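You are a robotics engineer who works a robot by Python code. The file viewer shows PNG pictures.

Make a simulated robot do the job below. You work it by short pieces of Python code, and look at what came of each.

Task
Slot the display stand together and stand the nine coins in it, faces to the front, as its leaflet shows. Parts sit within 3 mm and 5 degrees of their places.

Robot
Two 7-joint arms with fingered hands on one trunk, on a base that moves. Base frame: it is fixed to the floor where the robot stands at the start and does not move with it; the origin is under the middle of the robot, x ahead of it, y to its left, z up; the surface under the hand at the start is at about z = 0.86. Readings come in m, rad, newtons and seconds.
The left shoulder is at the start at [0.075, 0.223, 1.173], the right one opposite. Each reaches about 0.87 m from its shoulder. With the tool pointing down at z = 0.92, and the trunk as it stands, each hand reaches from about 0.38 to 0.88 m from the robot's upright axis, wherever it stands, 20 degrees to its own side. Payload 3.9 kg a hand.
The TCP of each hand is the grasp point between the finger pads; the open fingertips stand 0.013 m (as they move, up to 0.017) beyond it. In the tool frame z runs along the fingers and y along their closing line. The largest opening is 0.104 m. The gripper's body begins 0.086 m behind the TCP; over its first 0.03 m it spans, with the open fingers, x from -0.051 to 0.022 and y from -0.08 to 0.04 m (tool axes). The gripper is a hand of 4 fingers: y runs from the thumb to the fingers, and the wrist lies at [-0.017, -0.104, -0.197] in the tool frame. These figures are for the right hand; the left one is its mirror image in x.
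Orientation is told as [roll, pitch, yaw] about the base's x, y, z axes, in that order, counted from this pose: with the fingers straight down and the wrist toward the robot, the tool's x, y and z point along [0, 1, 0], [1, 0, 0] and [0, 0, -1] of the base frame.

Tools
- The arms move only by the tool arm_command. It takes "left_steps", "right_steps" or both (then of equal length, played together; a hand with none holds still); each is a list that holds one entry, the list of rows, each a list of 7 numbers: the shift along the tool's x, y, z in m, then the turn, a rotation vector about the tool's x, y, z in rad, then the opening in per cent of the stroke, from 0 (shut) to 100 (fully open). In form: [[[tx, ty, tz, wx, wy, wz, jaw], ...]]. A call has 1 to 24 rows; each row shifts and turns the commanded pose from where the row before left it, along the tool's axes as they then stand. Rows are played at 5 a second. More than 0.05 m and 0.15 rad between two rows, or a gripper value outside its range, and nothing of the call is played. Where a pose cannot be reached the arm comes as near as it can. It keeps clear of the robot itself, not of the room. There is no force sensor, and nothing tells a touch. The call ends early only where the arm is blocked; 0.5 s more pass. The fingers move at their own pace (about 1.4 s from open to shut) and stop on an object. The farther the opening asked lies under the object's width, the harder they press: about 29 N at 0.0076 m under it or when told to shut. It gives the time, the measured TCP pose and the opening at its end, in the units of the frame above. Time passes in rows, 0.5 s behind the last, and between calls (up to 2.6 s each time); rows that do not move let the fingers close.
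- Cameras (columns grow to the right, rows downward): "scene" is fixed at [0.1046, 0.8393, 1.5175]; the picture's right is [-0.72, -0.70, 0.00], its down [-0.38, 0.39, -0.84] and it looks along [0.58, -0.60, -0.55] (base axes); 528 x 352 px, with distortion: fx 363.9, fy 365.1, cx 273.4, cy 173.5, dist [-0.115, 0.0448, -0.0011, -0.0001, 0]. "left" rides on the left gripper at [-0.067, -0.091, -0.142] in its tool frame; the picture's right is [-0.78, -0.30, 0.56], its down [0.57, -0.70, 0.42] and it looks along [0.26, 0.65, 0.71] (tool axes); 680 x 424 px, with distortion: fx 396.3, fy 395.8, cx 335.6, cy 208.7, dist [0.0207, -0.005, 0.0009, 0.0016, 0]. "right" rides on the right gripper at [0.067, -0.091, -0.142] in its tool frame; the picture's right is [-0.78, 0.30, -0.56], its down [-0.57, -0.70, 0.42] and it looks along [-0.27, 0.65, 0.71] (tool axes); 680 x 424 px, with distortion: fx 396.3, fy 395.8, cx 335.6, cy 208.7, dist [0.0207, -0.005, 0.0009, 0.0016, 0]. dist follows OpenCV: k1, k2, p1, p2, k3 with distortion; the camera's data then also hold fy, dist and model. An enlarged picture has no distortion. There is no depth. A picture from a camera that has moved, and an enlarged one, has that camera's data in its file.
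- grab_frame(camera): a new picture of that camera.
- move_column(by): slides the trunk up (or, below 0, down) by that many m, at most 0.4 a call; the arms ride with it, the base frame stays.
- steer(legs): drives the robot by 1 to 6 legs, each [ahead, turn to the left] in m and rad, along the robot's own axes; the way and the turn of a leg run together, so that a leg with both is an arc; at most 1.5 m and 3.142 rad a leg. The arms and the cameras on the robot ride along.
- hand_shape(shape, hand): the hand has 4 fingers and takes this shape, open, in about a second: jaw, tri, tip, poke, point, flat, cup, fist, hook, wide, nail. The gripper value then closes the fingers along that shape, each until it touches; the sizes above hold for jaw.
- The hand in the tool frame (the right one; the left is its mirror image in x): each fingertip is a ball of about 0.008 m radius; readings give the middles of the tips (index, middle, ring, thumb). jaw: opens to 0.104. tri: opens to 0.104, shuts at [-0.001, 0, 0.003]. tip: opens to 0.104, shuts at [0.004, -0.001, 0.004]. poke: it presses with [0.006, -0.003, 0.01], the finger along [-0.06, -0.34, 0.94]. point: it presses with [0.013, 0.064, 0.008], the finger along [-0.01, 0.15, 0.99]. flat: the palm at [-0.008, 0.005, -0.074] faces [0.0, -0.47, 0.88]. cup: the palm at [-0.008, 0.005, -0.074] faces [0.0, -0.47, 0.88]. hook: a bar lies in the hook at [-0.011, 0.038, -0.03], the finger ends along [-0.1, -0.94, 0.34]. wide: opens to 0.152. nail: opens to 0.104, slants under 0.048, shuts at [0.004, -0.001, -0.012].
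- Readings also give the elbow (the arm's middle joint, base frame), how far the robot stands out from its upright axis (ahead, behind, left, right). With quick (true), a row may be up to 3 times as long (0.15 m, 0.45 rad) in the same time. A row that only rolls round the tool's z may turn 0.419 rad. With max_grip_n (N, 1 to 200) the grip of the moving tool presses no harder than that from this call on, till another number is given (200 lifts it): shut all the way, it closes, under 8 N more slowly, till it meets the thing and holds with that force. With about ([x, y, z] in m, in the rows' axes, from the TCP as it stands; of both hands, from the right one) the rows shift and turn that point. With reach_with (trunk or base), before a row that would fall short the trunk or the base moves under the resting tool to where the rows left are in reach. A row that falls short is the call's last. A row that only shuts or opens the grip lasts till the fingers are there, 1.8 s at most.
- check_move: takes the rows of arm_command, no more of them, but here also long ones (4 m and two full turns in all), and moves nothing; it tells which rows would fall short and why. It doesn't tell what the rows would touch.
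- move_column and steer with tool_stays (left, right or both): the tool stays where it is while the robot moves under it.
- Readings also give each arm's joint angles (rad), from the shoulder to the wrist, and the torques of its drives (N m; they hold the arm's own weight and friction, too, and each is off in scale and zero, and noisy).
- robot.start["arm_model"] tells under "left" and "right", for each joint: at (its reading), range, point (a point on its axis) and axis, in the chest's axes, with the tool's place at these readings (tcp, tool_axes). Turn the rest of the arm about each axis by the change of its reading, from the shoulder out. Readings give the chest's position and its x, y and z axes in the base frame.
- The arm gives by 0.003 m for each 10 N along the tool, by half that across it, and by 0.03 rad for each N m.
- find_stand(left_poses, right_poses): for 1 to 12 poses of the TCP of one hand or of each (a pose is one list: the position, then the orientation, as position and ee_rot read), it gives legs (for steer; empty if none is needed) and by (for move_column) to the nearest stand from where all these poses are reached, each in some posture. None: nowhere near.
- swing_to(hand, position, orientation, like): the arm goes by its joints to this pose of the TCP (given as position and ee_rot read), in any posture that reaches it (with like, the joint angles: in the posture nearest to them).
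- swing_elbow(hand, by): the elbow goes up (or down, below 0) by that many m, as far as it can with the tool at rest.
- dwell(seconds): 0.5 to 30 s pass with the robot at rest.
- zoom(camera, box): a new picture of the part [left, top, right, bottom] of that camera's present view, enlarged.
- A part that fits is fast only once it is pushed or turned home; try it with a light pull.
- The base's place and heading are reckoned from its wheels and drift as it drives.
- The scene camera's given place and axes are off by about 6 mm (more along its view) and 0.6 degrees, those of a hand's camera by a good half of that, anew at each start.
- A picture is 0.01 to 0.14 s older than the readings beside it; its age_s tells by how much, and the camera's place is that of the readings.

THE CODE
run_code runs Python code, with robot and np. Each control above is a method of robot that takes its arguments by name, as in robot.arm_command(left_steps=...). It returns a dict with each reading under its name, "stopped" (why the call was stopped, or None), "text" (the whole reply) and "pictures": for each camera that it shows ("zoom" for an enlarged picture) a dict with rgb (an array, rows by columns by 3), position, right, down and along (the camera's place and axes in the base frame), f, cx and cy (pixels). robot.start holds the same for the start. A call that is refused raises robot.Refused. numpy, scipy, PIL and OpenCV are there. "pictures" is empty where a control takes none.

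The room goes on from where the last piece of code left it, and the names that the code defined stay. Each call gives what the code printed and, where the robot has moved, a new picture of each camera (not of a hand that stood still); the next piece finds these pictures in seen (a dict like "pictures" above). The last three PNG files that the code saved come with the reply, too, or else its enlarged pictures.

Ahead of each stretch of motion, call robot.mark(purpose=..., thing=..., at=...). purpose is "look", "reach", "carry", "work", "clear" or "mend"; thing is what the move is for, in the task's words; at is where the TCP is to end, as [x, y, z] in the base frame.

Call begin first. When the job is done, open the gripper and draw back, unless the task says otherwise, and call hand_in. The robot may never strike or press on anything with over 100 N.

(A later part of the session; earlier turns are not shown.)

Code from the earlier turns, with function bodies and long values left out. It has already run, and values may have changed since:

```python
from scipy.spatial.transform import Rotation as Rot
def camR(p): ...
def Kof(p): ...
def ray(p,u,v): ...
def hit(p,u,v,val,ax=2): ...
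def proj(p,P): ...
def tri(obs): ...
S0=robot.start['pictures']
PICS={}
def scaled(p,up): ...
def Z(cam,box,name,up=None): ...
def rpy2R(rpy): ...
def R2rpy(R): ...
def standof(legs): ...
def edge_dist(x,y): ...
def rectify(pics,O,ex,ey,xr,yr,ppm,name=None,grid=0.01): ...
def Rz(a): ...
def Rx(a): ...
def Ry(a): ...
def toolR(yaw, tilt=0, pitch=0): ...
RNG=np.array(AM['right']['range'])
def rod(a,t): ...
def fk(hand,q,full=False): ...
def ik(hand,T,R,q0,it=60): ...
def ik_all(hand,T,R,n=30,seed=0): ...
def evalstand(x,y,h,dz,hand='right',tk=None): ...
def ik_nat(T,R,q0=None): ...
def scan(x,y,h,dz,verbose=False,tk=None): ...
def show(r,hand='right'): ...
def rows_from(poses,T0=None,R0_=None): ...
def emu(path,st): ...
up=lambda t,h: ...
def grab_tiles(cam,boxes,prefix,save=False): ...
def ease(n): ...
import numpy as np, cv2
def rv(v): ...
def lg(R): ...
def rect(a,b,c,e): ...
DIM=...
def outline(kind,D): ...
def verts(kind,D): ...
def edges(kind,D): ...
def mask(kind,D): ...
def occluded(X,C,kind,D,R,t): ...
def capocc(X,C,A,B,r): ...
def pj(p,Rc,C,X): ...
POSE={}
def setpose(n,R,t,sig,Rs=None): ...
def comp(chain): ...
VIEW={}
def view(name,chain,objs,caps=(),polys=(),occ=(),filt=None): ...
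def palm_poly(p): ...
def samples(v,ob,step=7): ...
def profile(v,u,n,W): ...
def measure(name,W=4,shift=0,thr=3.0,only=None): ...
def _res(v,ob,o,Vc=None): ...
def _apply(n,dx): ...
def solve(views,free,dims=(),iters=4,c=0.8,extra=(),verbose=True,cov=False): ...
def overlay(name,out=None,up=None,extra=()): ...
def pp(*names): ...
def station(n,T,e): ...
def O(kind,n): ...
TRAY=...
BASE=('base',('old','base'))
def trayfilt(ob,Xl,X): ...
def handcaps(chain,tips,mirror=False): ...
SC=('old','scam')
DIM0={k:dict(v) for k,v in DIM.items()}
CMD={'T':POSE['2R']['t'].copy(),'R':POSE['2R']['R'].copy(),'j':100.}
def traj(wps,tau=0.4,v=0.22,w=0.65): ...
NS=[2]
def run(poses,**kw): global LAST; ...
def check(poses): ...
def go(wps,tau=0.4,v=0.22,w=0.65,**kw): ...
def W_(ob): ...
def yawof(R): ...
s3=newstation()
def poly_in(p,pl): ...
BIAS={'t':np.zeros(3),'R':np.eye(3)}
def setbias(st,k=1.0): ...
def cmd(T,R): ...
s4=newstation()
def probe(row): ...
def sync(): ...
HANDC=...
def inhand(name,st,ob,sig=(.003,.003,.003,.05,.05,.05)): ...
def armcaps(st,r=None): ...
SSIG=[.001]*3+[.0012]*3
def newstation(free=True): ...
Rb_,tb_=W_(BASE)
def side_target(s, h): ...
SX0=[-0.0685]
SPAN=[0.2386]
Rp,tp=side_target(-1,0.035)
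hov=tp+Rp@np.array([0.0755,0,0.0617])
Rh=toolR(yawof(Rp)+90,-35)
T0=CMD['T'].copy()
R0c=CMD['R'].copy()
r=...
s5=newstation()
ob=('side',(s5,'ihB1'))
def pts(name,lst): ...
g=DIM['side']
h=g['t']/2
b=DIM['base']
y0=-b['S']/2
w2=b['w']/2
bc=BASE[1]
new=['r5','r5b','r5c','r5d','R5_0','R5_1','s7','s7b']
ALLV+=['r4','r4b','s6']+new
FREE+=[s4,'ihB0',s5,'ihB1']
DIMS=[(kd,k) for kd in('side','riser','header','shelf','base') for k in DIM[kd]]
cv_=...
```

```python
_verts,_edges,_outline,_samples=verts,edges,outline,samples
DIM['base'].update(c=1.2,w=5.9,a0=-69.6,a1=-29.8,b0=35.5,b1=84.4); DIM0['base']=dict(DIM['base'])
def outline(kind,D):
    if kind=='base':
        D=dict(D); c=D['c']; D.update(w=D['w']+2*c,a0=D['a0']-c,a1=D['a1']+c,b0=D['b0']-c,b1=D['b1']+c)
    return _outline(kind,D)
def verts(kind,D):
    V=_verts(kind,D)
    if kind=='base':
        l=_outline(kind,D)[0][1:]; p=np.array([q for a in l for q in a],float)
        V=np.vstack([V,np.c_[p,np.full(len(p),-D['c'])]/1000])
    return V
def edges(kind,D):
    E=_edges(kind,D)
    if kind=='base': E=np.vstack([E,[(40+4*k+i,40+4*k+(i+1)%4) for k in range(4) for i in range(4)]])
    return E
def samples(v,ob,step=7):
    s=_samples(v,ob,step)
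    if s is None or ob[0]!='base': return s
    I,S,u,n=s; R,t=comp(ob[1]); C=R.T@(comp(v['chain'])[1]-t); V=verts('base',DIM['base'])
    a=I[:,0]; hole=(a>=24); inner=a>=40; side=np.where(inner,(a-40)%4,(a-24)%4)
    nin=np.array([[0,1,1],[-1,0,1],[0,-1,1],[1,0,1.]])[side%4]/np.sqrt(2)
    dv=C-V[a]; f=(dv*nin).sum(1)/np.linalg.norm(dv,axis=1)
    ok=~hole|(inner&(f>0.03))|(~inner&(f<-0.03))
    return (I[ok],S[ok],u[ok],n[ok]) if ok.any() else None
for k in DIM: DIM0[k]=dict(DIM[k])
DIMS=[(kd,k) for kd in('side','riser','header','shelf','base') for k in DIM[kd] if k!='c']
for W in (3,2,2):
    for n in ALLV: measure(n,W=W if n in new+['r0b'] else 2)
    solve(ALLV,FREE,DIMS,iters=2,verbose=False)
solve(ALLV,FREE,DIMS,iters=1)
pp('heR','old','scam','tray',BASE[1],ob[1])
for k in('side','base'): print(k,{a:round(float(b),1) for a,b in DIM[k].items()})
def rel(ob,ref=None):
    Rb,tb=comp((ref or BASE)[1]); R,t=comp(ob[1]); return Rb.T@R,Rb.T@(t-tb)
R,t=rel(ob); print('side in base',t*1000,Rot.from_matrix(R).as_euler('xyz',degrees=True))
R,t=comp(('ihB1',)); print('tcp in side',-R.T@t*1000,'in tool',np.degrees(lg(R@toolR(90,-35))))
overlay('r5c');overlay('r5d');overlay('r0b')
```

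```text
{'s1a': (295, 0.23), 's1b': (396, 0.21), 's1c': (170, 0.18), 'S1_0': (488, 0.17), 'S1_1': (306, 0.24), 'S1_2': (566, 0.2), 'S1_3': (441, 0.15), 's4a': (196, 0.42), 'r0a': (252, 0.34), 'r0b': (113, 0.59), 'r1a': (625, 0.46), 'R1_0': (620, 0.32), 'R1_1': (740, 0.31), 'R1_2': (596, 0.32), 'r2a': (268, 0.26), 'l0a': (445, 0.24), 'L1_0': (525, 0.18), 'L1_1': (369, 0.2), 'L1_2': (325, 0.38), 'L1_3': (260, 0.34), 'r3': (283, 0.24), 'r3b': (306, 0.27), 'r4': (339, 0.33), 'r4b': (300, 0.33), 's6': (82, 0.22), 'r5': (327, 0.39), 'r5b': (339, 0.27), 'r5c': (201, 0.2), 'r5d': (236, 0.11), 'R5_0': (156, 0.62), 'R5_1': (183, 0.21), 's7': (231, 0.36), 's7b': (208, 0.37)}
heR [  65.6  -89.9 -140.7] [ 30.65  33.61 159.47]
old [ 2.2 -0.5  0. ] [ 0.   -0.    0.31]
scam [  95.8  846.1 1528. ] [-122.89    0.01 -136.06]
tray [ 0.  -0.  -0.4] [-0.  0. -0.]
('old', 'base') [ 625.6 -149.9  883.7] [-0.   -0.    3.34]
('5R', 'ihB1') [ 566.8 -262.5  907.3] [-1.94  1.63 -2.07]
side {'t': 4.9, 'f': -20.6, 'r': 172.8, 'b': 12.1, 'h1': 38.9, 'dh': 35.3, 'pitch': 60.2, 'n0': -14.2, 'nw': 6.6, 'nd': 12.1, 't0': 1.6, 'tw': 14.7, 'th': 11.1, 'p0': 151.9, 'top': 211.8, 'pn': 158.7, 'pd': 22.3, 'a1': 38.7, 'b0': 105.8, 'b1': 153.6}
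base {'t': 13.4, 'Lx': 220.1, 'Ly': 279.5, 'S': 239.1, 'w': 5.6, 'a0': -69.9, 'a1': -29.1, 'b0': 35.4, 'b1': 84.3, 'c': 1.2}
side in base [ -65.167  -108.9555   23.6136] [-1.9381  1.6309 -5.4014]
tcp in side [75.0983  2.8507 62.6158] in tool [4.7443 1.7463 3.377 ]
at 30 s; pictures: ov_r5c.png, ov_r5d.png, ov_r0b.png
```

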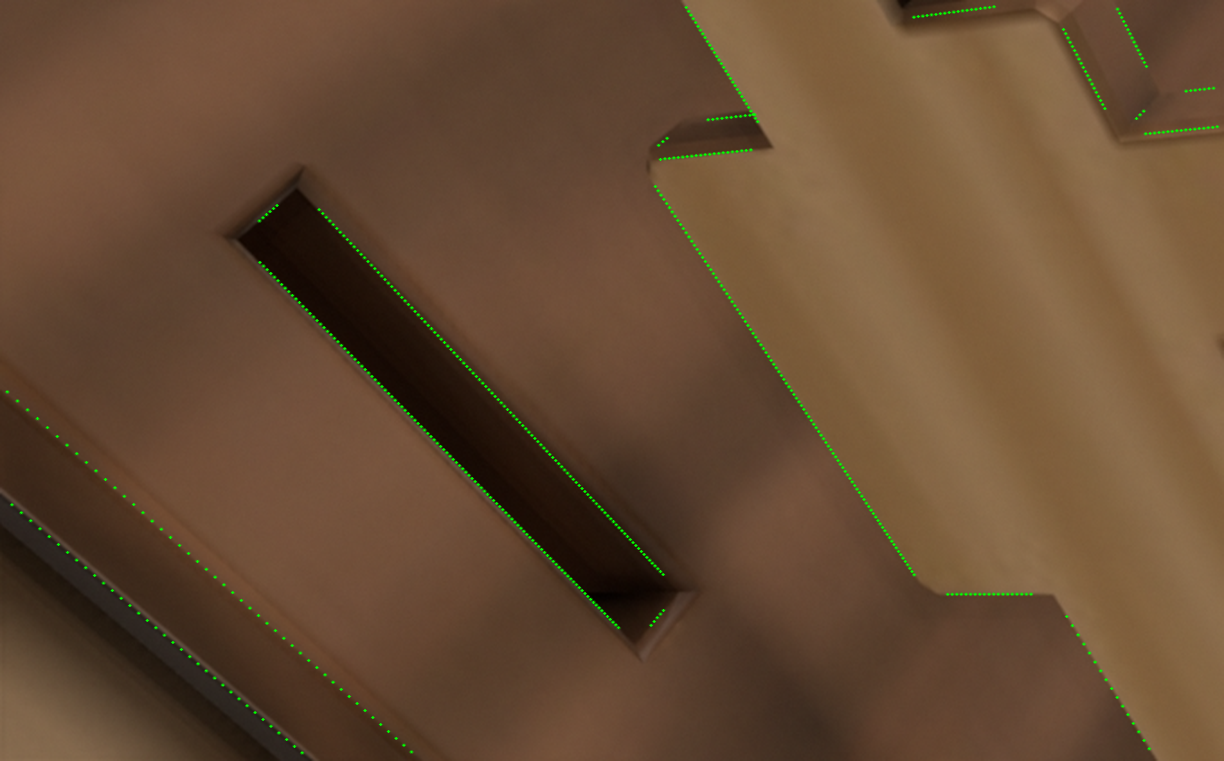

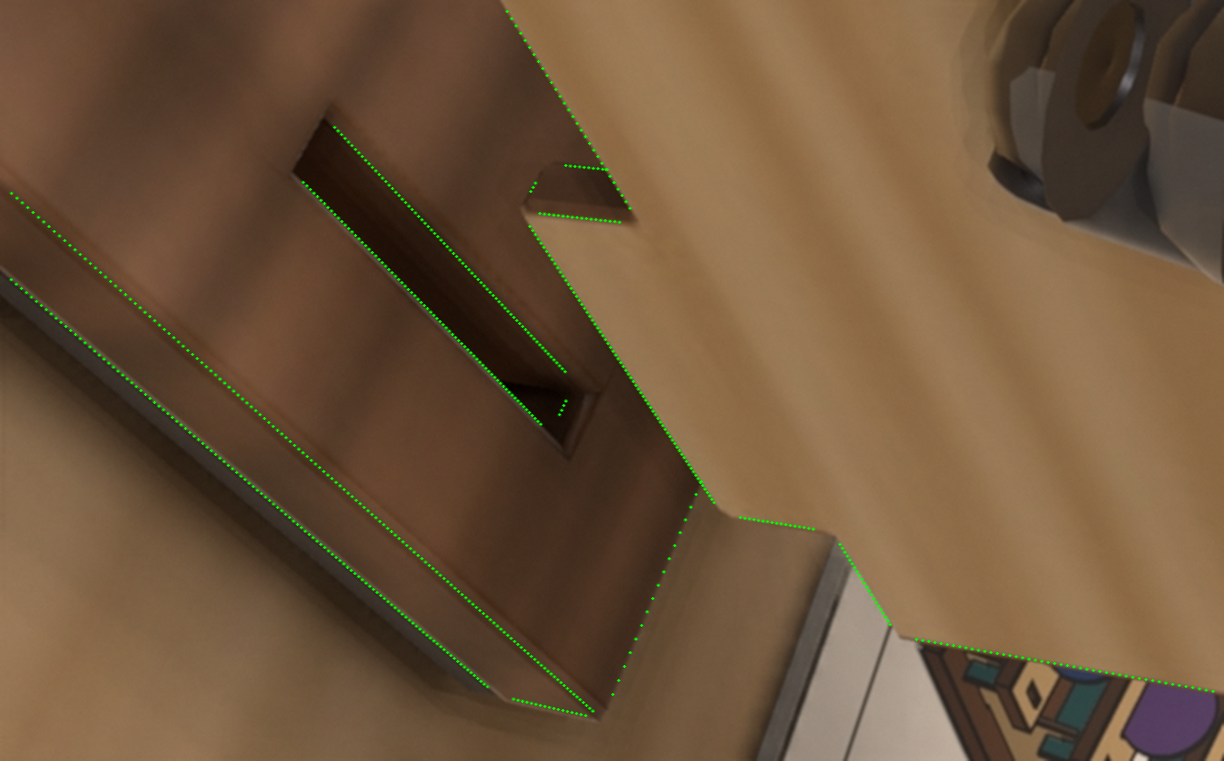

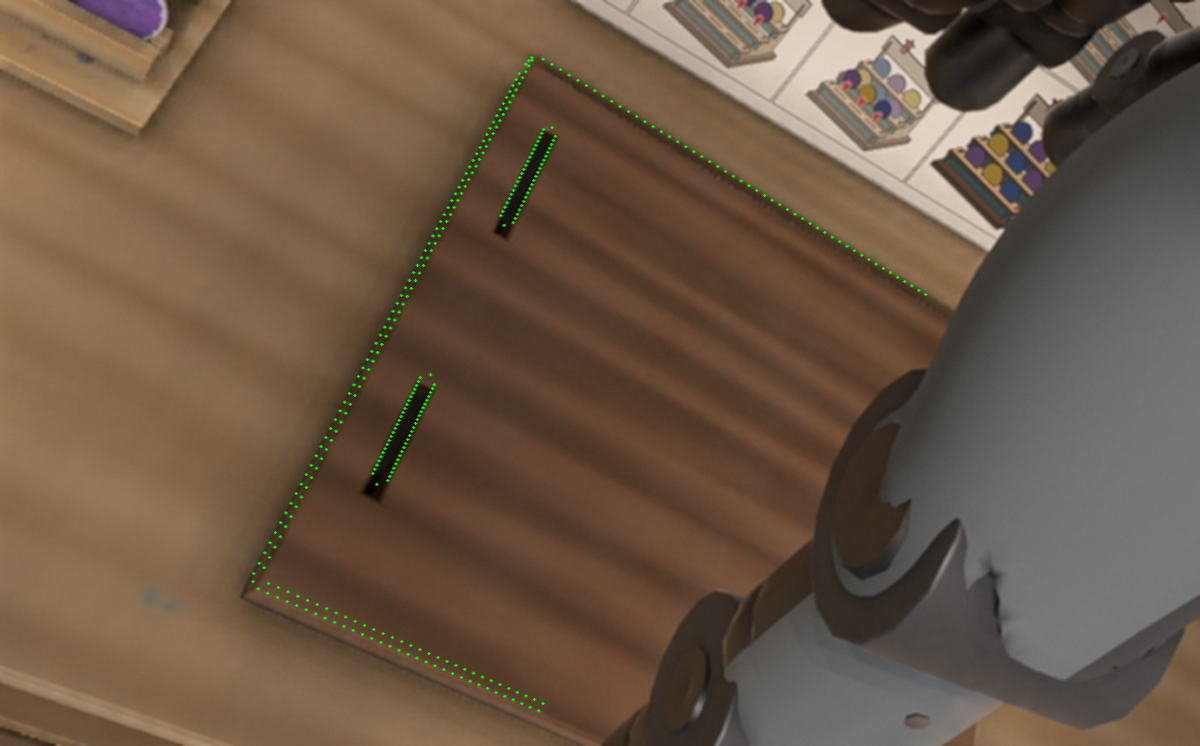

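```python
def dpt(name,fn,uv,ob,w=1.0):
    v=VIEW[name]; uv=np.array(uv,float)
    def f():
        R,t=comp(ob[1]); X=R@(np.array(fn(type('G',(),DIM[ob[0]])),float)/1000)+t
        return (pj(v['pic'],*comp(v['chain']),X[None])[0]-uv)/v['up']*w
    return (f,list(v['chain'])+list(ob[1]),[ob[0]])
EX=[]
for nm,key,sg,uv in [('r5c','a0',1,(297,188)),('r5c','a0',-1,(238,238)),('r5c','a1',1,(680,591)),('r5c','a1',-1,(637,646)),('r5d','b0',1,(326,119)),('r5d','b0',-1,(294,174)),('r5d','b1',1,(584,393)),('r5d','b1',-1,(566,445))]:
    EX.append(dpt(nm,lambda g,key=key,sg=sg:(getattr(g,key),-g.S/2+sg*g.w/2,-g.c),uv,BASE,1.5))
EX0=[dpt('r0b',lambda g,key=key:(getattr(g,key),g.S/2,-g.c),uv,BASE,2) for key,uv in [('b1',(467,115)),('b0',(427,200)),('a1',(360,328)),('a0',(317,422))]]
for n in ('r0a','r0b'): VIEW[n]['obs'].pop(BASE,None)
VIEW['r0a']['objs']=[o for o in VIEW['r0a']['objs'] if o!=BASE]
solve(ALLV,FREE,DIMS,iters=3,extra=EX+EX0,verbose=False)
print([np.round(e[0]()/1.5,1) for e in EX],[np.round(e[0]()/2,1) for e in EX0])
for W in (3,2,2):
    for n in ALLV: measure(n,W=W if n in new+['r0b'] else 2)
    solve(ALLV,FREE,DIMS,iters=2,verbose=False,extra=EX+EX0)
solve(ALLV,FREE,DIMS,iters=1,extra=EX+EX0)
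print([np.round(e[0]()/1.5,1) for e in EX],[np.round(e[0]()/2,1) for e in EX0])
pp('heR','old','scam','tray',BASE[1],ob[1])
for n in ('0R','1R','2R',s3,s4,s5): print(n,(POSE[n]['t']-POSE[n]['t0'])*1000,np.degrees(lg(POSE[n]['R']@POSE[n]['R0'].T)))
for k in('side','base','shelf','riser'): print(k,{a:round(float(b),1) for a,b in DIM[k].items()})
R,t=rel(ob); print('side in base',t*1000,Rot.from_matrix(R).as_euler('xyz',degrees=True))
overlay('R5_0');overlay('r0b');overlay('s4a')
```

```text
[array([ 0.3, -0.5]), array([-0.2,  0.7]), array([-0.2,  0.7]), array([-0.6, -0.5]), array([ 0.1, -0.3]), array([ 0.5, -0.3]), array([0.7, 0.1]), array([-2.4,  0.1])] [array([ 0.6, -1.1]), array([-1. , -0.3]), array([1.4, 0.4]), array([-0.7,  0.3])]
{'s1a': (294, 0.26), 's1b': (396, 0.22), 's1c': (170, 0.16), 'S1_0': (488, 0.16), 'S1_1': (305, 0.24), 'S1_2': (564, 0.2), 'S1_3': (444, 0.14), 's4a': (196, 0.47), 'r0a': (235, 0.26), 'r0b': (124, 0.63), 'r1a': (630, 0.46), 'R1_0': (620, 0.31), 'R1_1': (741, 0.31), 'R1_2': (606, 0.33), 'r2a': (271, 0.23), 'l0a': (442, 0.24), 'L1_0': (520, 0.19), 'L1_1': (366, 0.21), 'L1_2': (326, 0.39), 'L1_3': (260, 0.38), 'r3': (284, 0.24), 'r3b': (305, 0.28), 'r4': (339, 0.32), 'r4b': (300, 0.34), 's6': (83, 0.24), 'r5': (326, 0.37), 'r5b': (339, 0.25), 'r5c': (200, 0.2), 'r5d': (237, 0.16), 'R5_0': (157, 0.58), 'R5_1': (183, 0.22), 's7': (232, 0.39), 's7b': (211, 0.37)}
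[array([ 0.2, -0.5]), array([-0.2,  0.7]), array([-0.2,  0.7]), array([-0.6, -0.4]), array([ 0.1, -0.3]), array([ 0.5, -0.4]), array([0.8, 0.2]), array([-2.4,  0.1])] [array([ 0.3, -1.3]), array([-1.2, -0.5]), array([1.3, 0.2]), array([-0.8,  0.1])]
heR [  67.1  -88.9 -141.1] [ 30.67  33.65 159.51]
old [ 2.4 -0.1  0. ] [-0.   -0.    0.33]
scam [  95.6  846.4 1528.4] [-122.95   -0.   -136.12]
tray [ 0.  -0.  -0.2] [-0.  0. -0.]
('old', 'base') [ 623.9 -149.2  883.1] [-0.   -0.    3.36]
('5R', 'ihB1') [ 565.1 -261.7  906.6] [-1.9   1.69 -2.02]
0R [-0.2556 -0.1349  0.7449] [-0.0266 -0.0095 -0.0057]
1R [0.6557 0.3597 0.5599] [ 0.0238 -0.0063  0.0029]
2R [ 0.4132 -0.8109  0.9021] [-0.0139 -0.0334  0.0283]
3R [ 0.3449 -0.8707 -0.5453] [ 0.0055  0.0248 -0.0925]
4R [-1.0873  0.6694  0.0546] [-0.0248  0.0174 -0.0331]
5R [ 0.2067  0.6479 -1.2113] [0.005  0.0229 0.0708]
side {'t': 4.9, 'f': -20.5, 'r': 172.6, 'b': 12.0, 'h1': 38.8, 'dh': 35.3, 'pitch': 60.1, 'n0': -14.2, 'nw': 6.6, 'nd': 12.1, 't0': 1.6, 'tw': 14.7, 'th': 11.1, 'p0': 151.7, 'top': 211.6, 'pn': 158.5, 'pd': 22.3, 'a1': 38.6, 'b0': 105.6, 'b1': 153.4}
base {'t': 13.4, 'Lx': 219.3, 'Ly': 279.2, 'S': 238.9, 'w': 5.5, 'a0': -70.1, 'a1': -29.3, 'b0': 35.7, 'b1': 86.1, 'c': 1.2}
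shelf {'t': 13.1, 'L': 268.3, 'W': 43.9, 'S': 240.1, 'mw': 7.8, 'ml': 18.1, 'mo': 4.9, 'cp': 74.0, 'cl': 53.0, 'cw': 4.1}
riser {'t': 4.6, 'L': 269.8, 'H': 22.9, 'S': 240.5, 'nw': 7.0, 'nd': 11.8}
side in base [ -65.2867 -108.871    23.4435] [-1.9014  1.6902 -5.3711]
at 30 s; pictures: ov_R5_0.png, ov_r0b.png, ov_s4a.png
```

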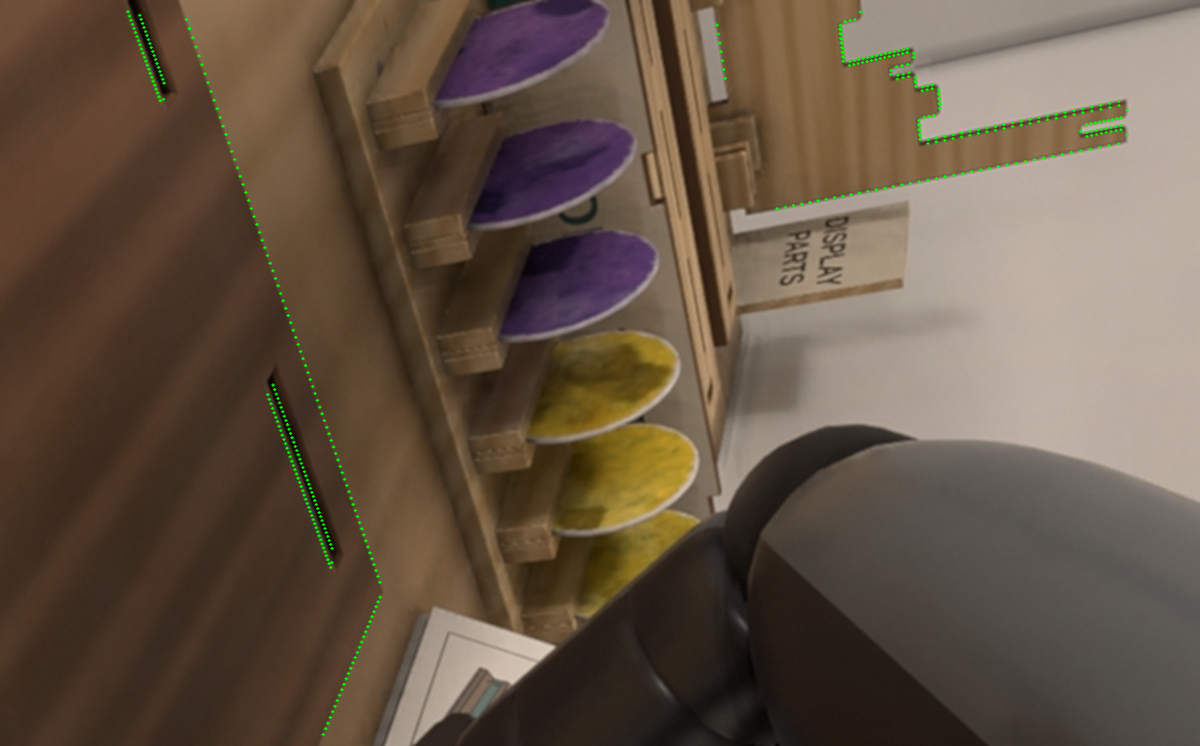

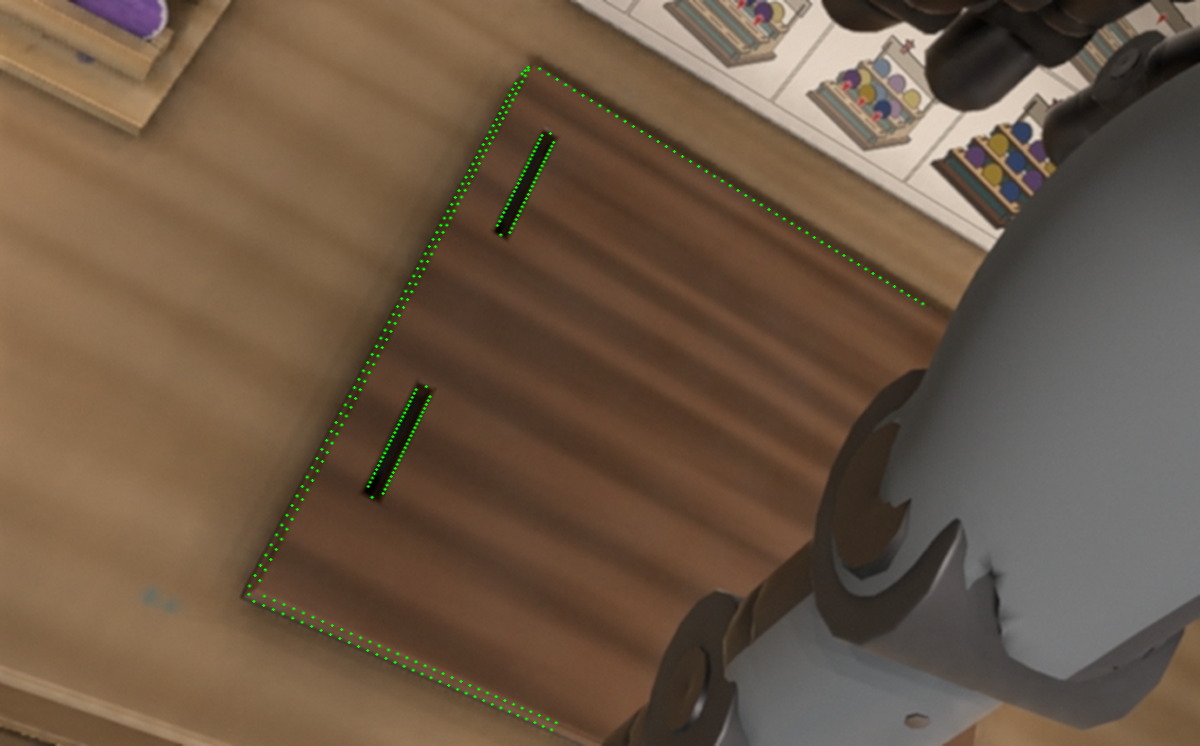

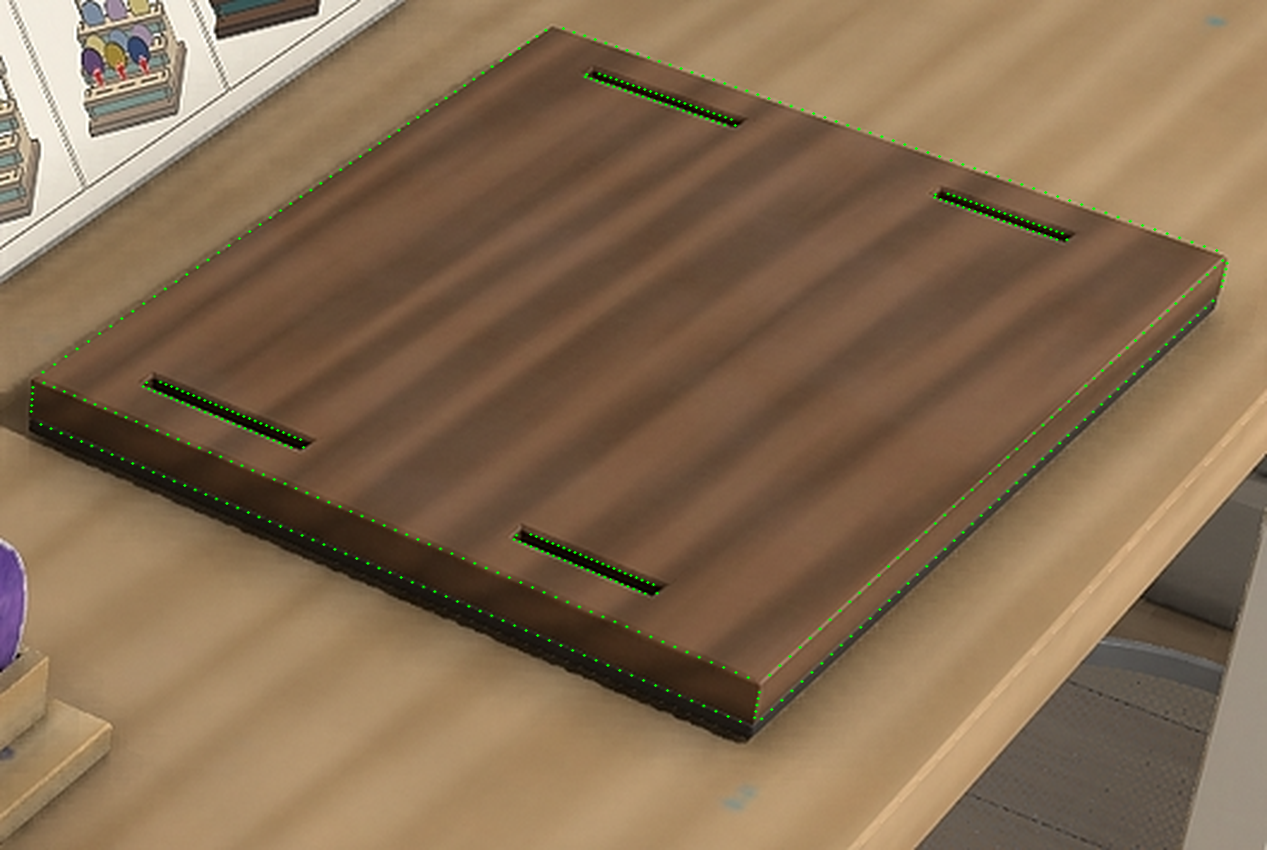

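```python
DIM['base']['e']=0.7; DIM0['base']['e']=0.7; _verts2=verts
def verts(kind,D):
    V=_verts2(kind,D)
    if kind=='base': V[20:24,2]-=D['e']/1000
    return V
DIMS=[(kd,k) for kd in('side','riser','header','shelf','base') for k in DIM[kd] if k!='c']
for W in (3,2,2):
    for n in new+['r0b','s4a']: measure(n,W=W)
    solve(ALLV,FREE,DIMS,iters=2,verbose=False,extra=EX+EX0)
solve(ALLV,FREE,DIMS,iters=1,extra=EX+EX0)
pp('heR','old','scam','tray',BASE[1],ob[1])
for k in('side','base'): print(k,{a:round(float(b),1) for a,b in DIM[k].items()})
R,t=rel(ob); print('side in base',t*1000,Rot.from_matrix(R).as_euler('xyz',degrees=True))
g=DIM['side'];b=DIM['base']
SX0[0]=((b['a0']+b['a1']-g['a1'])/2+(b['b0']+b['b1']-g['b0']-g['b1'])/2)/2000; SPAN[0]=b['S']/1000; print(SX0,SPAN)
def tool_for(Rp,tp,ih):
    R,t=comp((ih,)); Rt_=Rp@R.T; return tp-Rt_@t,Rt_
setbias(s5); print(BIAS['t']*1000,np.degrees(lg(BIAS['R'])))
A=cmd(*tool_for(*side_target(-1,0.016),'ihB1')); B=cmd(*tool_for(*side_target(-1,-0.002),'ihB1'))
print(A[0],np.degrees(R2rpy(A[1])))
print(check(traj([(*A,0,0.05),(*B,0,0.03),(B[0]-B[1][:,2]*0.08,B[1],25),(B[0]+[-0.05,0.1,0.15],B[1],25),([0.65,0.0,1.08],toolR(94,-35),25),([0.72,0.3,1.05],toolR(95,-35),25),([0.75,0.63,0.99],toolR(95,-35),25)])))
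```

```text
{'s1a': (294, 0.25), 's1b': (396, 0.22), 's1c': (170, 0.14), 'S1_0': (488, 0.16), 'S1_1': (305, 0.24), 'S1_2': (564, 0.2), 'S1_3': (444, 0.14), 's4a': (158, 0.16), 'r0a': (235, 0.26), 'r0b': (106, 0.57), 'r1a': (630, 0.46), 'R1_0': (620, 0.3), 'R1_1': (741, 0.31), 'R1_2': (606, 0.33), 'r2a': (271, 0.23), 'l0a': (442, 0.24), 'L1_0': (520, 0.19), 'L1_1': (366, 0.2), 'L1_2': (326, 0.39), 'L1_3': (260, 0.39), 'r3': (284, 0.23), 'r3b': (305, 0.28), 'r4': (339, 0.32), 'r4b': (300, 0.35), 's6': (83, 0.24), 'r5': (303, 0.35), 'r5b': (324, 0.26), 'r5c': (200, 0.19), 'r5d': (232, 0.15), 'R5_0': (121, 0.41), 'R5_1': (184, 0.22), 's7': (212, 0.34), 's7b': (182, 0.29)}
heR [  66.8  -88.9 -140.9] [ 30.69  33.61 159.5 ]
old [2.7 0.  0. ] [-0.   -0.    0.33]
scam [  95.9  847.  1528.1] [-122.93   -0.04 -136.13]
tray [ 0.  -0.  -0.3] [-0.  0. -0.]
('old', 'base') [ 624.3 -149.2  883.9] [ 0.   -0.    3.33]
('5R', 'ihB1') [ 565.3 -261.9  906.9] [-1.93  1.76 -2.01]
side {'t': 4.9, 'f': -20.5, 'r': 172.5, 'b': 12.0, 'h1': 38.8, 'dh': 35.3, 'pitch': 60.1, 'n0': -14.2, 'nw': 6.6, 'nd': 12.1, 't0': 1.6, 'tw': 14.7, 'th': 11.1, 'p0': 151.7, 'top': 211.5, 'pn': 158.5, 'pd': 22.3, 'a1': 38.6, 'b0': 105.6, 'b1': 153.3}
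base {'t': 14.2, 'Lx': 219.4, 'Ly': 279.1, 'S': 239.6, 'w': 5.5, 'a0': -70.4, 'a1': -29.7, 'b0': 34.9, 'b1': 85.1, 'c': 1.2, 'e': 1.0}
side in base [ -65.4454 -109.0121   23.0258] [-1.9344  1.7602 -5.3393]
[np.float64(-0.06939342838839727)] [np.float64(0.2396228312145695)]
[-0.2323  1.1871 -1.1282] [0.1183 0.0641 0.0585]
[ 0.6385 -0.2676  0.9517] [-36.925   -1.753   98.7457]
right hand would fall short: row 2, 3, 4 (row 2: joint 1, 2, 3 at its end (1 is at the shoulder); short by 0.016 m and 0.087 rad; another posture of the arm reaches the last pose; with reach_with the robot looks for a place from which the rows are in reach)
at 30 s; pictures: scene
```

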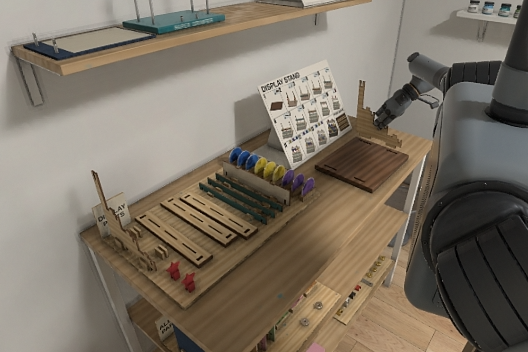

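```python
BX=np.array(LAST['robot x, y, heading']); print(BX,LAST['chest position'],LAST['chest axes'],LAST['right_elbow'])
Rch=Rz(0.362); och=np.array([0.1147,0.337,1.272])
def toch(T,R,dz=0): return Rch.T@(np.array(T)-och-[0,0,dz]),Rch.T@R
def ik_free(T,R,q,it=20):
    q=np.array(q,float)
    for k in range(it):
        t,r,pts,axs=fk('right',q,True); e=np.r_[T-t,0.3*lg(R@r.T)]; J=np.vstack([np.cross(axs,t-pts).T,0.3*axs.T])
        dq=J.T@np.linalg.solve(J@J.T+1e-6*np.eye(6),e); n=np.abs(dq).max(); q+=dq*min(1,0.3/max(n,1e-9))
        if n<1e-6: break
    return q,pts,J
def selfmotion(T,R,q,steps=30,ds=0.15,every=3):
    q,pts,J=ik_free(T,R,q)
    out=[]
    for sg in (-1,1):
        qq=q.copy(); prev=None; L=[]
        for k in range(steps):
            qq,pts,J=ik_free(T,R,qq); n=np.linalg.svd(J)[2][-1]
            n=n*np.sign(n@prev) if prev is not None else n*sg*np.sign(n[2]); prev=n
            if k%every==0: L.append((qq.copy(),Rch@pts[3]+och))
            qq=qq+ds*n
        out+= L[::-1] if sg<0 else L[1:]
    return out
qn=LAST['right_joint angles']
for dz in (0,-0.1):
    print('dz',dz)
    for q,e in selfmotion(*toch(*B,dz),qn,steps=22):
        print(np.round(q,2),np.round(e+[0,0,dz],3),round(np.minimum(q-RNG[:,0],RNG[:,1]-q).min(),2))
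```

```text
[0.1148 0.3386 0.362 ] [0.1162, 0.3369, 1.2696] [[0.9362, 0.3514, -0.0001], [-0.3514, 0.9362, 0.0003], [0.0002, -0.0002, 1.0]] [0.3419, -0.0964, 1.222]
dz 0
[ 3.36  2.47 -2.53  0.09  1.53 -1.82 -2.92] [ 0.372 -0.084  1.217] -0.39
[ 3.34  2.48 -2.54  0.11  1.56 -1.82 -2.91] [ 0.369 -0.085  1.216] -0.37
[ 3.36  2.47 -2.53  0.09  1.53 -1.82 -2.92] [ 0.373 -0.084  1.217] -0.4
[ 3.34  2.48 -2.54  0.11  1.56 -1.82 -2.91] [ 0.369 -0.085  1.216] -0.38
[ 3.32  2.48 -2.55  0.13  1.58 -1.81 -2.9 ] [ 0.366 -0.086  1.215] -0.36
[ 3.31  2.48 -2.56  0.16  1.6  -1.81 -2.89] [ 0.363 -0.087  1.214] -0.34
[ 3.29  2.49 -2.56  0.18  1.62 -1.81 -2.87] [ 0.36  -0.089  1.214] -0.32
[ 3.27  2.49 -2.56  0.2   1.64 -1.8  -2.87] [ 0.356 -0.09   1.213] -0.3
[ 3.25  2.49 -2.55  0.22  1.64 -1.8  -2.86] [ 0.354 -0.09   1.212] -0.28
[ 3.23  2.5  -2.54  0.24  1.65 -1.8  -2.85] [ 0.351 -0.091  1.211] -0.27
[ 3.22  2.5  -2.54  0.26  1.66 -1.79 -2.84] [ 0.349 -0.092  1.211] -0.25
[ 3.21  2.5  -2.53  0.27  1.66 -1.79 -2.84] [ 0.346 -0.092  1.21 ] -0.24
[ 3.2   2.5  -2.52  0.29  1.66 -1.79 -2.83] [ 0.344 -0.093  1.209] -0.23
[ 3.19  2.51 -2.51  0.3   1.66 -1.79 -2.83] [ 0.343 -0.093  1.209] -0.22
[ 3.18  2.51 -2.5   0.31  1.66 -1.79 -2.82] [ 0.341 -0.093  1.208] -0.21
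dz -0.1
[ 3.5   2.48 -1.89  0.3   0.81 -1.98 -2.74] [ 0.403 -0.08   1.162] -0.54
[ 3.48  2.41 -2.17  0.21  1.11 -1.93 -2.76] [ 0.403 -0.082  1.177] -0.51
[ 3.44  2.38 -2.47  0.19  1.44 -1.9  -2.76] [ 0.404 -0.082  1.18 ] -0.47
[ 3.4   2.35 -2.76  0.19  1.77 -1.87 -2.76] [ 0.405 -0.082  1.18 ] -0.43
[ 3.35  2.32 -3.05  0.21  2.11 -1.84 -2.77] [ 0.402 -0.084  1.179] -0.49
[ 3.21  2.28 -3.19  0.31  2.37 -1.79 -2.75] [ 0.39  -0.091  1.18 ] -0.62
[ 3.01  2.32 -2.88  0.45  2.25 -1.77 -2.69] [ 0.372 -0.099  1.174] -0.32
[ 2.99  2.41 -2.57  0.53  1.98 -1.81 -2.63] [ 0.363 -0.1    1.157] -0.02
[ 3.09  2.5  -2.32  0.56  1.64 -1.89 -2.59] [ 0.367 -0.094  1.139] -0.12
[ 3.25  2.54 -2.11  0.53  1.29 -1.97 -2.61] [ 0.382 -0.085  1.132] -0.28
[ 3.42  2.53 -1.93  0.43  0.95 -2.01 -2.68] [ 0.398 -0.079  1.143] -0.46
[ 3.51  2.46 -1.92  0.28  0.83 -1.97 -2.75] [ 0.403 -0.081  1.166] -0.54
[ 3.47  2.41 -2.2   0.2   1.14 -1.92 -2.76] [ 0.403 -0.082  1.178] -0.51
[ 3.43  2.38 -2.5   0.18  1.48 -1.89 -2.76] [ 0.405 -0.082  1.18 ] -0.47
[ 3.39  2.35 -2.8   0.19  1.81 -1.87 -2.76] [ 0.405 -0.082  1.18 ] -0.43
at 30 s; pictures: none, as the robot has not moved
```

```python
for dz in (-0.1,-0.13,-0.16,-0.19,-0.22):
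    for nm,PZ in (('A',A),('B',B)):
        sm=selfmotion(*toch(*PZ,dz),qn,steps=30,every=1)
        mg=[np.minimum(q-RNG[:,0],RNG[:,1]-q).min() for q,e in sm]; i=int(np.argmax(mg))
        print(dz,nm,np.round(sm[i][0],2),np.round(sm[i][1]+[0,0,dz],3),round(mg[i],2))
print(robot.check_move(right_steps=[rows_from([(B[0],B[1],0)])])['text'])
```

```text
-0.1 A [ 2.88  2.4  -2.51  0.62  2.03 -1.81 -2.58] [ 0.352 -0.105  1.161] 0.06
-0.1 B [ 2.99  2.41 -2.57  0.53  1.98 -1.81 -2.63] [ 0.363 -0.1    1.157] -0.02
-0.13 A [ 2.81  2.4  -2.36  0.71  2.   -1.84 -2.49] [ 0.342 -0.109  1.134] 0.16
-0.13 B [ 2.83  2.39 -2.47  0.66  2.06 -1.81 -2.55] [ 0.347 -0.108  1.136] 0.09
-0.16 A [ 2.68  2.34 -2.34  0.74  2.14 -1.83 -2.46] [ 0.336 -0.113  1.125] 0.17
-0.16 B [ 2.72  2.35 -2.4   0.71  2.13 -1.82 -2.5 ] [ 0.339 -0.112  1.119] 0.17
-0.19 A [ 2.37  2.19 -2.36  0.71  2.48 -1.79 -2.51] [ 0.339 -0.114  1.136] 0.2
-0.19 B [ 2.58  2.29 -2.35  0.73  2.25 -1.82 -2.47] [ 0.335 -0.115  1.11 ] 0.19
-0.22 A [ 2.16  2.13 -2.23  0.69  2.59 -1.82 -2.5 ] [ 0.342 -0.111  1.125] 0.19
-0.22 B [ 2.24  2.14 -2.33  0.69  2.59 -1.79 -2.53] [ 0.342 -0.112  1.119] 0.21
right hand would fall short: row 1 (row 1: joint 1, 2, 3 at its end (1 is at the shoulder); short by 0.031 m and 0.087 rad; another posture of the arm reaches the last pose; with reach_with the robot looks for a place from which the rows are in reach)
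right fingertips at the last pose, as now bent (base frame): [[0.634, -0.26, 0.927], [0.648, -0.259, 0.938], [0.624, -0.276, 1.004], [0.64, -0.274, 0.931]]
at 30 s; pictures: scene
```

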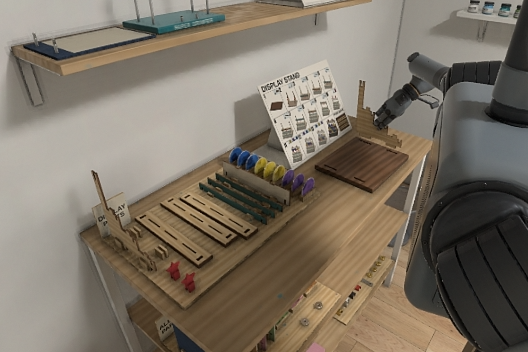

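```python
r=robot.move_column(by=-0.15,tool_stays='right'); show(r); LAST=r
och[2]=r['chest position'][2]
T_,Rq=sync(); print(T_,CMD['T'],np.degrees(lg(Rq@CMD['R'].T)))
CMD['T'],CMD['R']=T_,Rq
A=cmd(*tool_for(*side_target(-1,0.017),'ihB1')); B=cmd(*tool_for(*side_target(-1,-0.002),'ihB1'))
print(check(traj([(*A,0,0.05),(*B,0,0.03),(B[0]-B[1][:,2]*0.08,B[1],25)])))
```

```text
t 33.2 stop None pos [ 0.6437 -0.2632  0.9689] rpy [-34.89  -0.17  93.45] w 0.0002 q [ 2.567  2.442 -2.161  0.988  2.049 -1.744 -2.264] elb [ 0.308  -0.1214  1.1169] chest [0.1145, 0.3364, 1.1225] base [0.1148, 0.3386, 0.362]
[ 0.6439 -0.2618  0.9688] [ 0.644  -0.2617  0.9683] [-0.0082 -0.0019 -0.0156]
every row is in reach
at 33 s; pictures: scene, left
```

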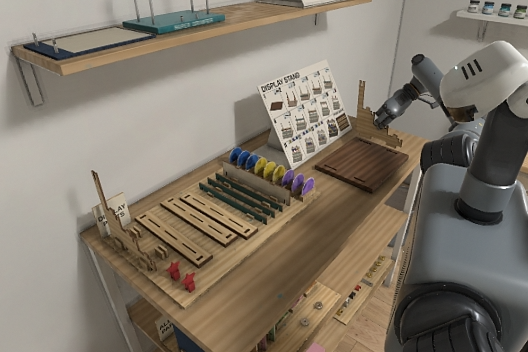

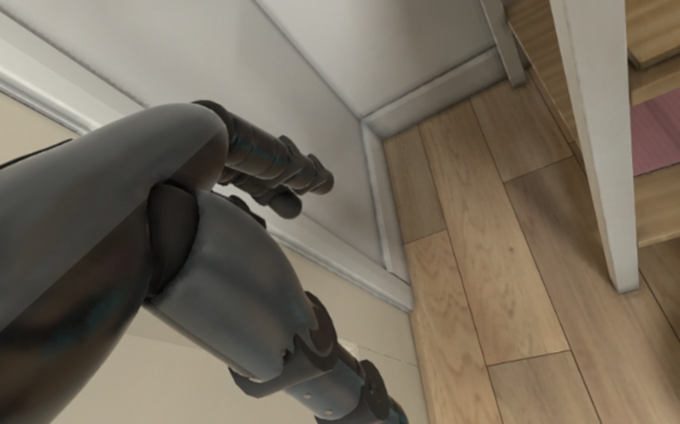

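```python
r=go([(*A,0,0.05)],w=0.3)
CNT=[0]
def shot(cam,box):
    CNT[0]+=1; n=f'v{CNT[0]}'
    r=robot.zoom(camera=cam,box=[float(x) for x in box]); p=dict(r['pictures']['zoom']); p['cam']=cam; PICS[n]=p; return n
def box_of(cam,X,st=None,margin=12,minw=None):
    Rc,C=comp(SC if cam=='scene' else (st,'heR')); p=dict(S0[cam]); p.update(position=C,right=Rc[:,0],down=Rc[:,1],along=Rc[:,2])
    uv=proj(p,X); W,H=(528,352) if cam=='scene' else (680,424)
    lo=np.maximum(uv.min(0)-margin,0); hi=np.minimum(uv.max(0)+margin,[W,H]); minw=minw or W/6
    c=(lo+hi)/2; s=np.maximum(hi-lo,[minw,minw*H/W]); c=np.clip(c,s/2,np.array([W,H])-s/2)
    return [*(c-s/2),*(c+s/2)]
def look(st,held,static,rboxes,sboxes,polys=None,occ=(),filt=None,base_ih=None,shift=8,sig=None,show=(0,),free=(),hcaps=()):
    # held: (kind,(st,ihname)) or None
    vs=[]; objs=([held] if held else [])+list(static)
    for b in rboxes:
        n=shot('right',b); view(n,(st,'heR'),objs,polys=[poly_in(PICS[n],pl) for pl in (polys or [HANDC])],occ=occ,filt=filt,caps=hcaps); vs.append(n)
    for b in sboxes:
        n=shot('scene',b); view(n,SC,objs,caps=armcaps(st),occ=occ,filt=filt); vs.append(n)
    refit(vs,[st]+([held[1][-1]] if held else [])+list(free),shift)
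    for i,k in enumerate(show): overlay(vs[k],f'o{i}')
    return vs
def refit(vs,fr,shift=8,Ws=(3,2.5,2,2)):
    for i,W in enumerate(Ws):
        for n in vs: measure(n,W=W,shift=(shift,shift//2,0,0,0,0)[i])
        c=solve(vs,fr,iters=3,c=1.5 if i==0 else 0.8,verbose=i==len(Ws)-1,cov=True)
    return c
def newih(old,sig=(.002,.002,.002,.03,.03,.03)):
    CNT[0]+=1; n=f'ih{CNT[0]}'; setpose(n,POSE[old]['R'],POSE[old]['t'],sig); return n
def report(ob,tgt=None,pts_=None):
    R,t=rel(ob); print('in base',np.round(t*1000,2),np.round(Rot.from_matrix(R).as_euler('xyz',degrees=True),2))
    if pts_ is not None: print(np.round((np.array(pts_)/1000@R.T+t)*1000,2))
st=newstation(); ih=newih('ihB1'); ob=('side',(st,ih))
vs=look(st,ob,[BASE],[[0,0,680,424],[40,100,250,260],[170,290,340,410]],[[345,75,415,175],[335,135,415,190]],show=(1,2,4))
g=DIM['side']; TABS=[(0,0,0),(g['a1'],0,0),(g['b0'],0,0),(g['b1'],0,0),(160,0,211)]
report(ob,pts_=TABS); print('want',SX0,SPAN[0]/2); print((POSE[st]['t']-CMD['T'])*1000,(POSE[st]['t']-POSE[st]['t0'])*1000)
```

```text
t 34.5 rows 4 pos [ 0.6388 -0.2681  0.9521] err mm [ 0.3 -0.5 -0.6] deg [-0.11  0.13 -0.08] w 0.0002 q [ 2.69  2.35 -2.34  0.75  2.12 -1.83 -2.46] tq [  1.51 -18.24   6.12   2.3    0.27   0.04   0.12] chest z 1.1198
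{'v2': (295, 0.41), 'v3': (264, 0.49), 'v4': (212, 0.29), 'v5': (175, 0.49), 'v6': (227, 0.52)}
in base [ -69.66 -120.74    5.42] [-0.31  0.04  0.14]
[[ -69.66 -120.74    5.42]
 [ -31.08 -120.65    5.39]
 [  35.89 -120.49    5.34]
 [  83.65 -120.37    5.31]
 [  90.48 -119.23  216.3 ]]
want [np.float64(-0.06939342838839727)] 0.11981141560728475
[-0.6557  0.9002 -0.5295] [-0.8264  1.1543 -0.2318]
at 34 s; pictures: scene, right, o0.png, o1.png, o2.png
```

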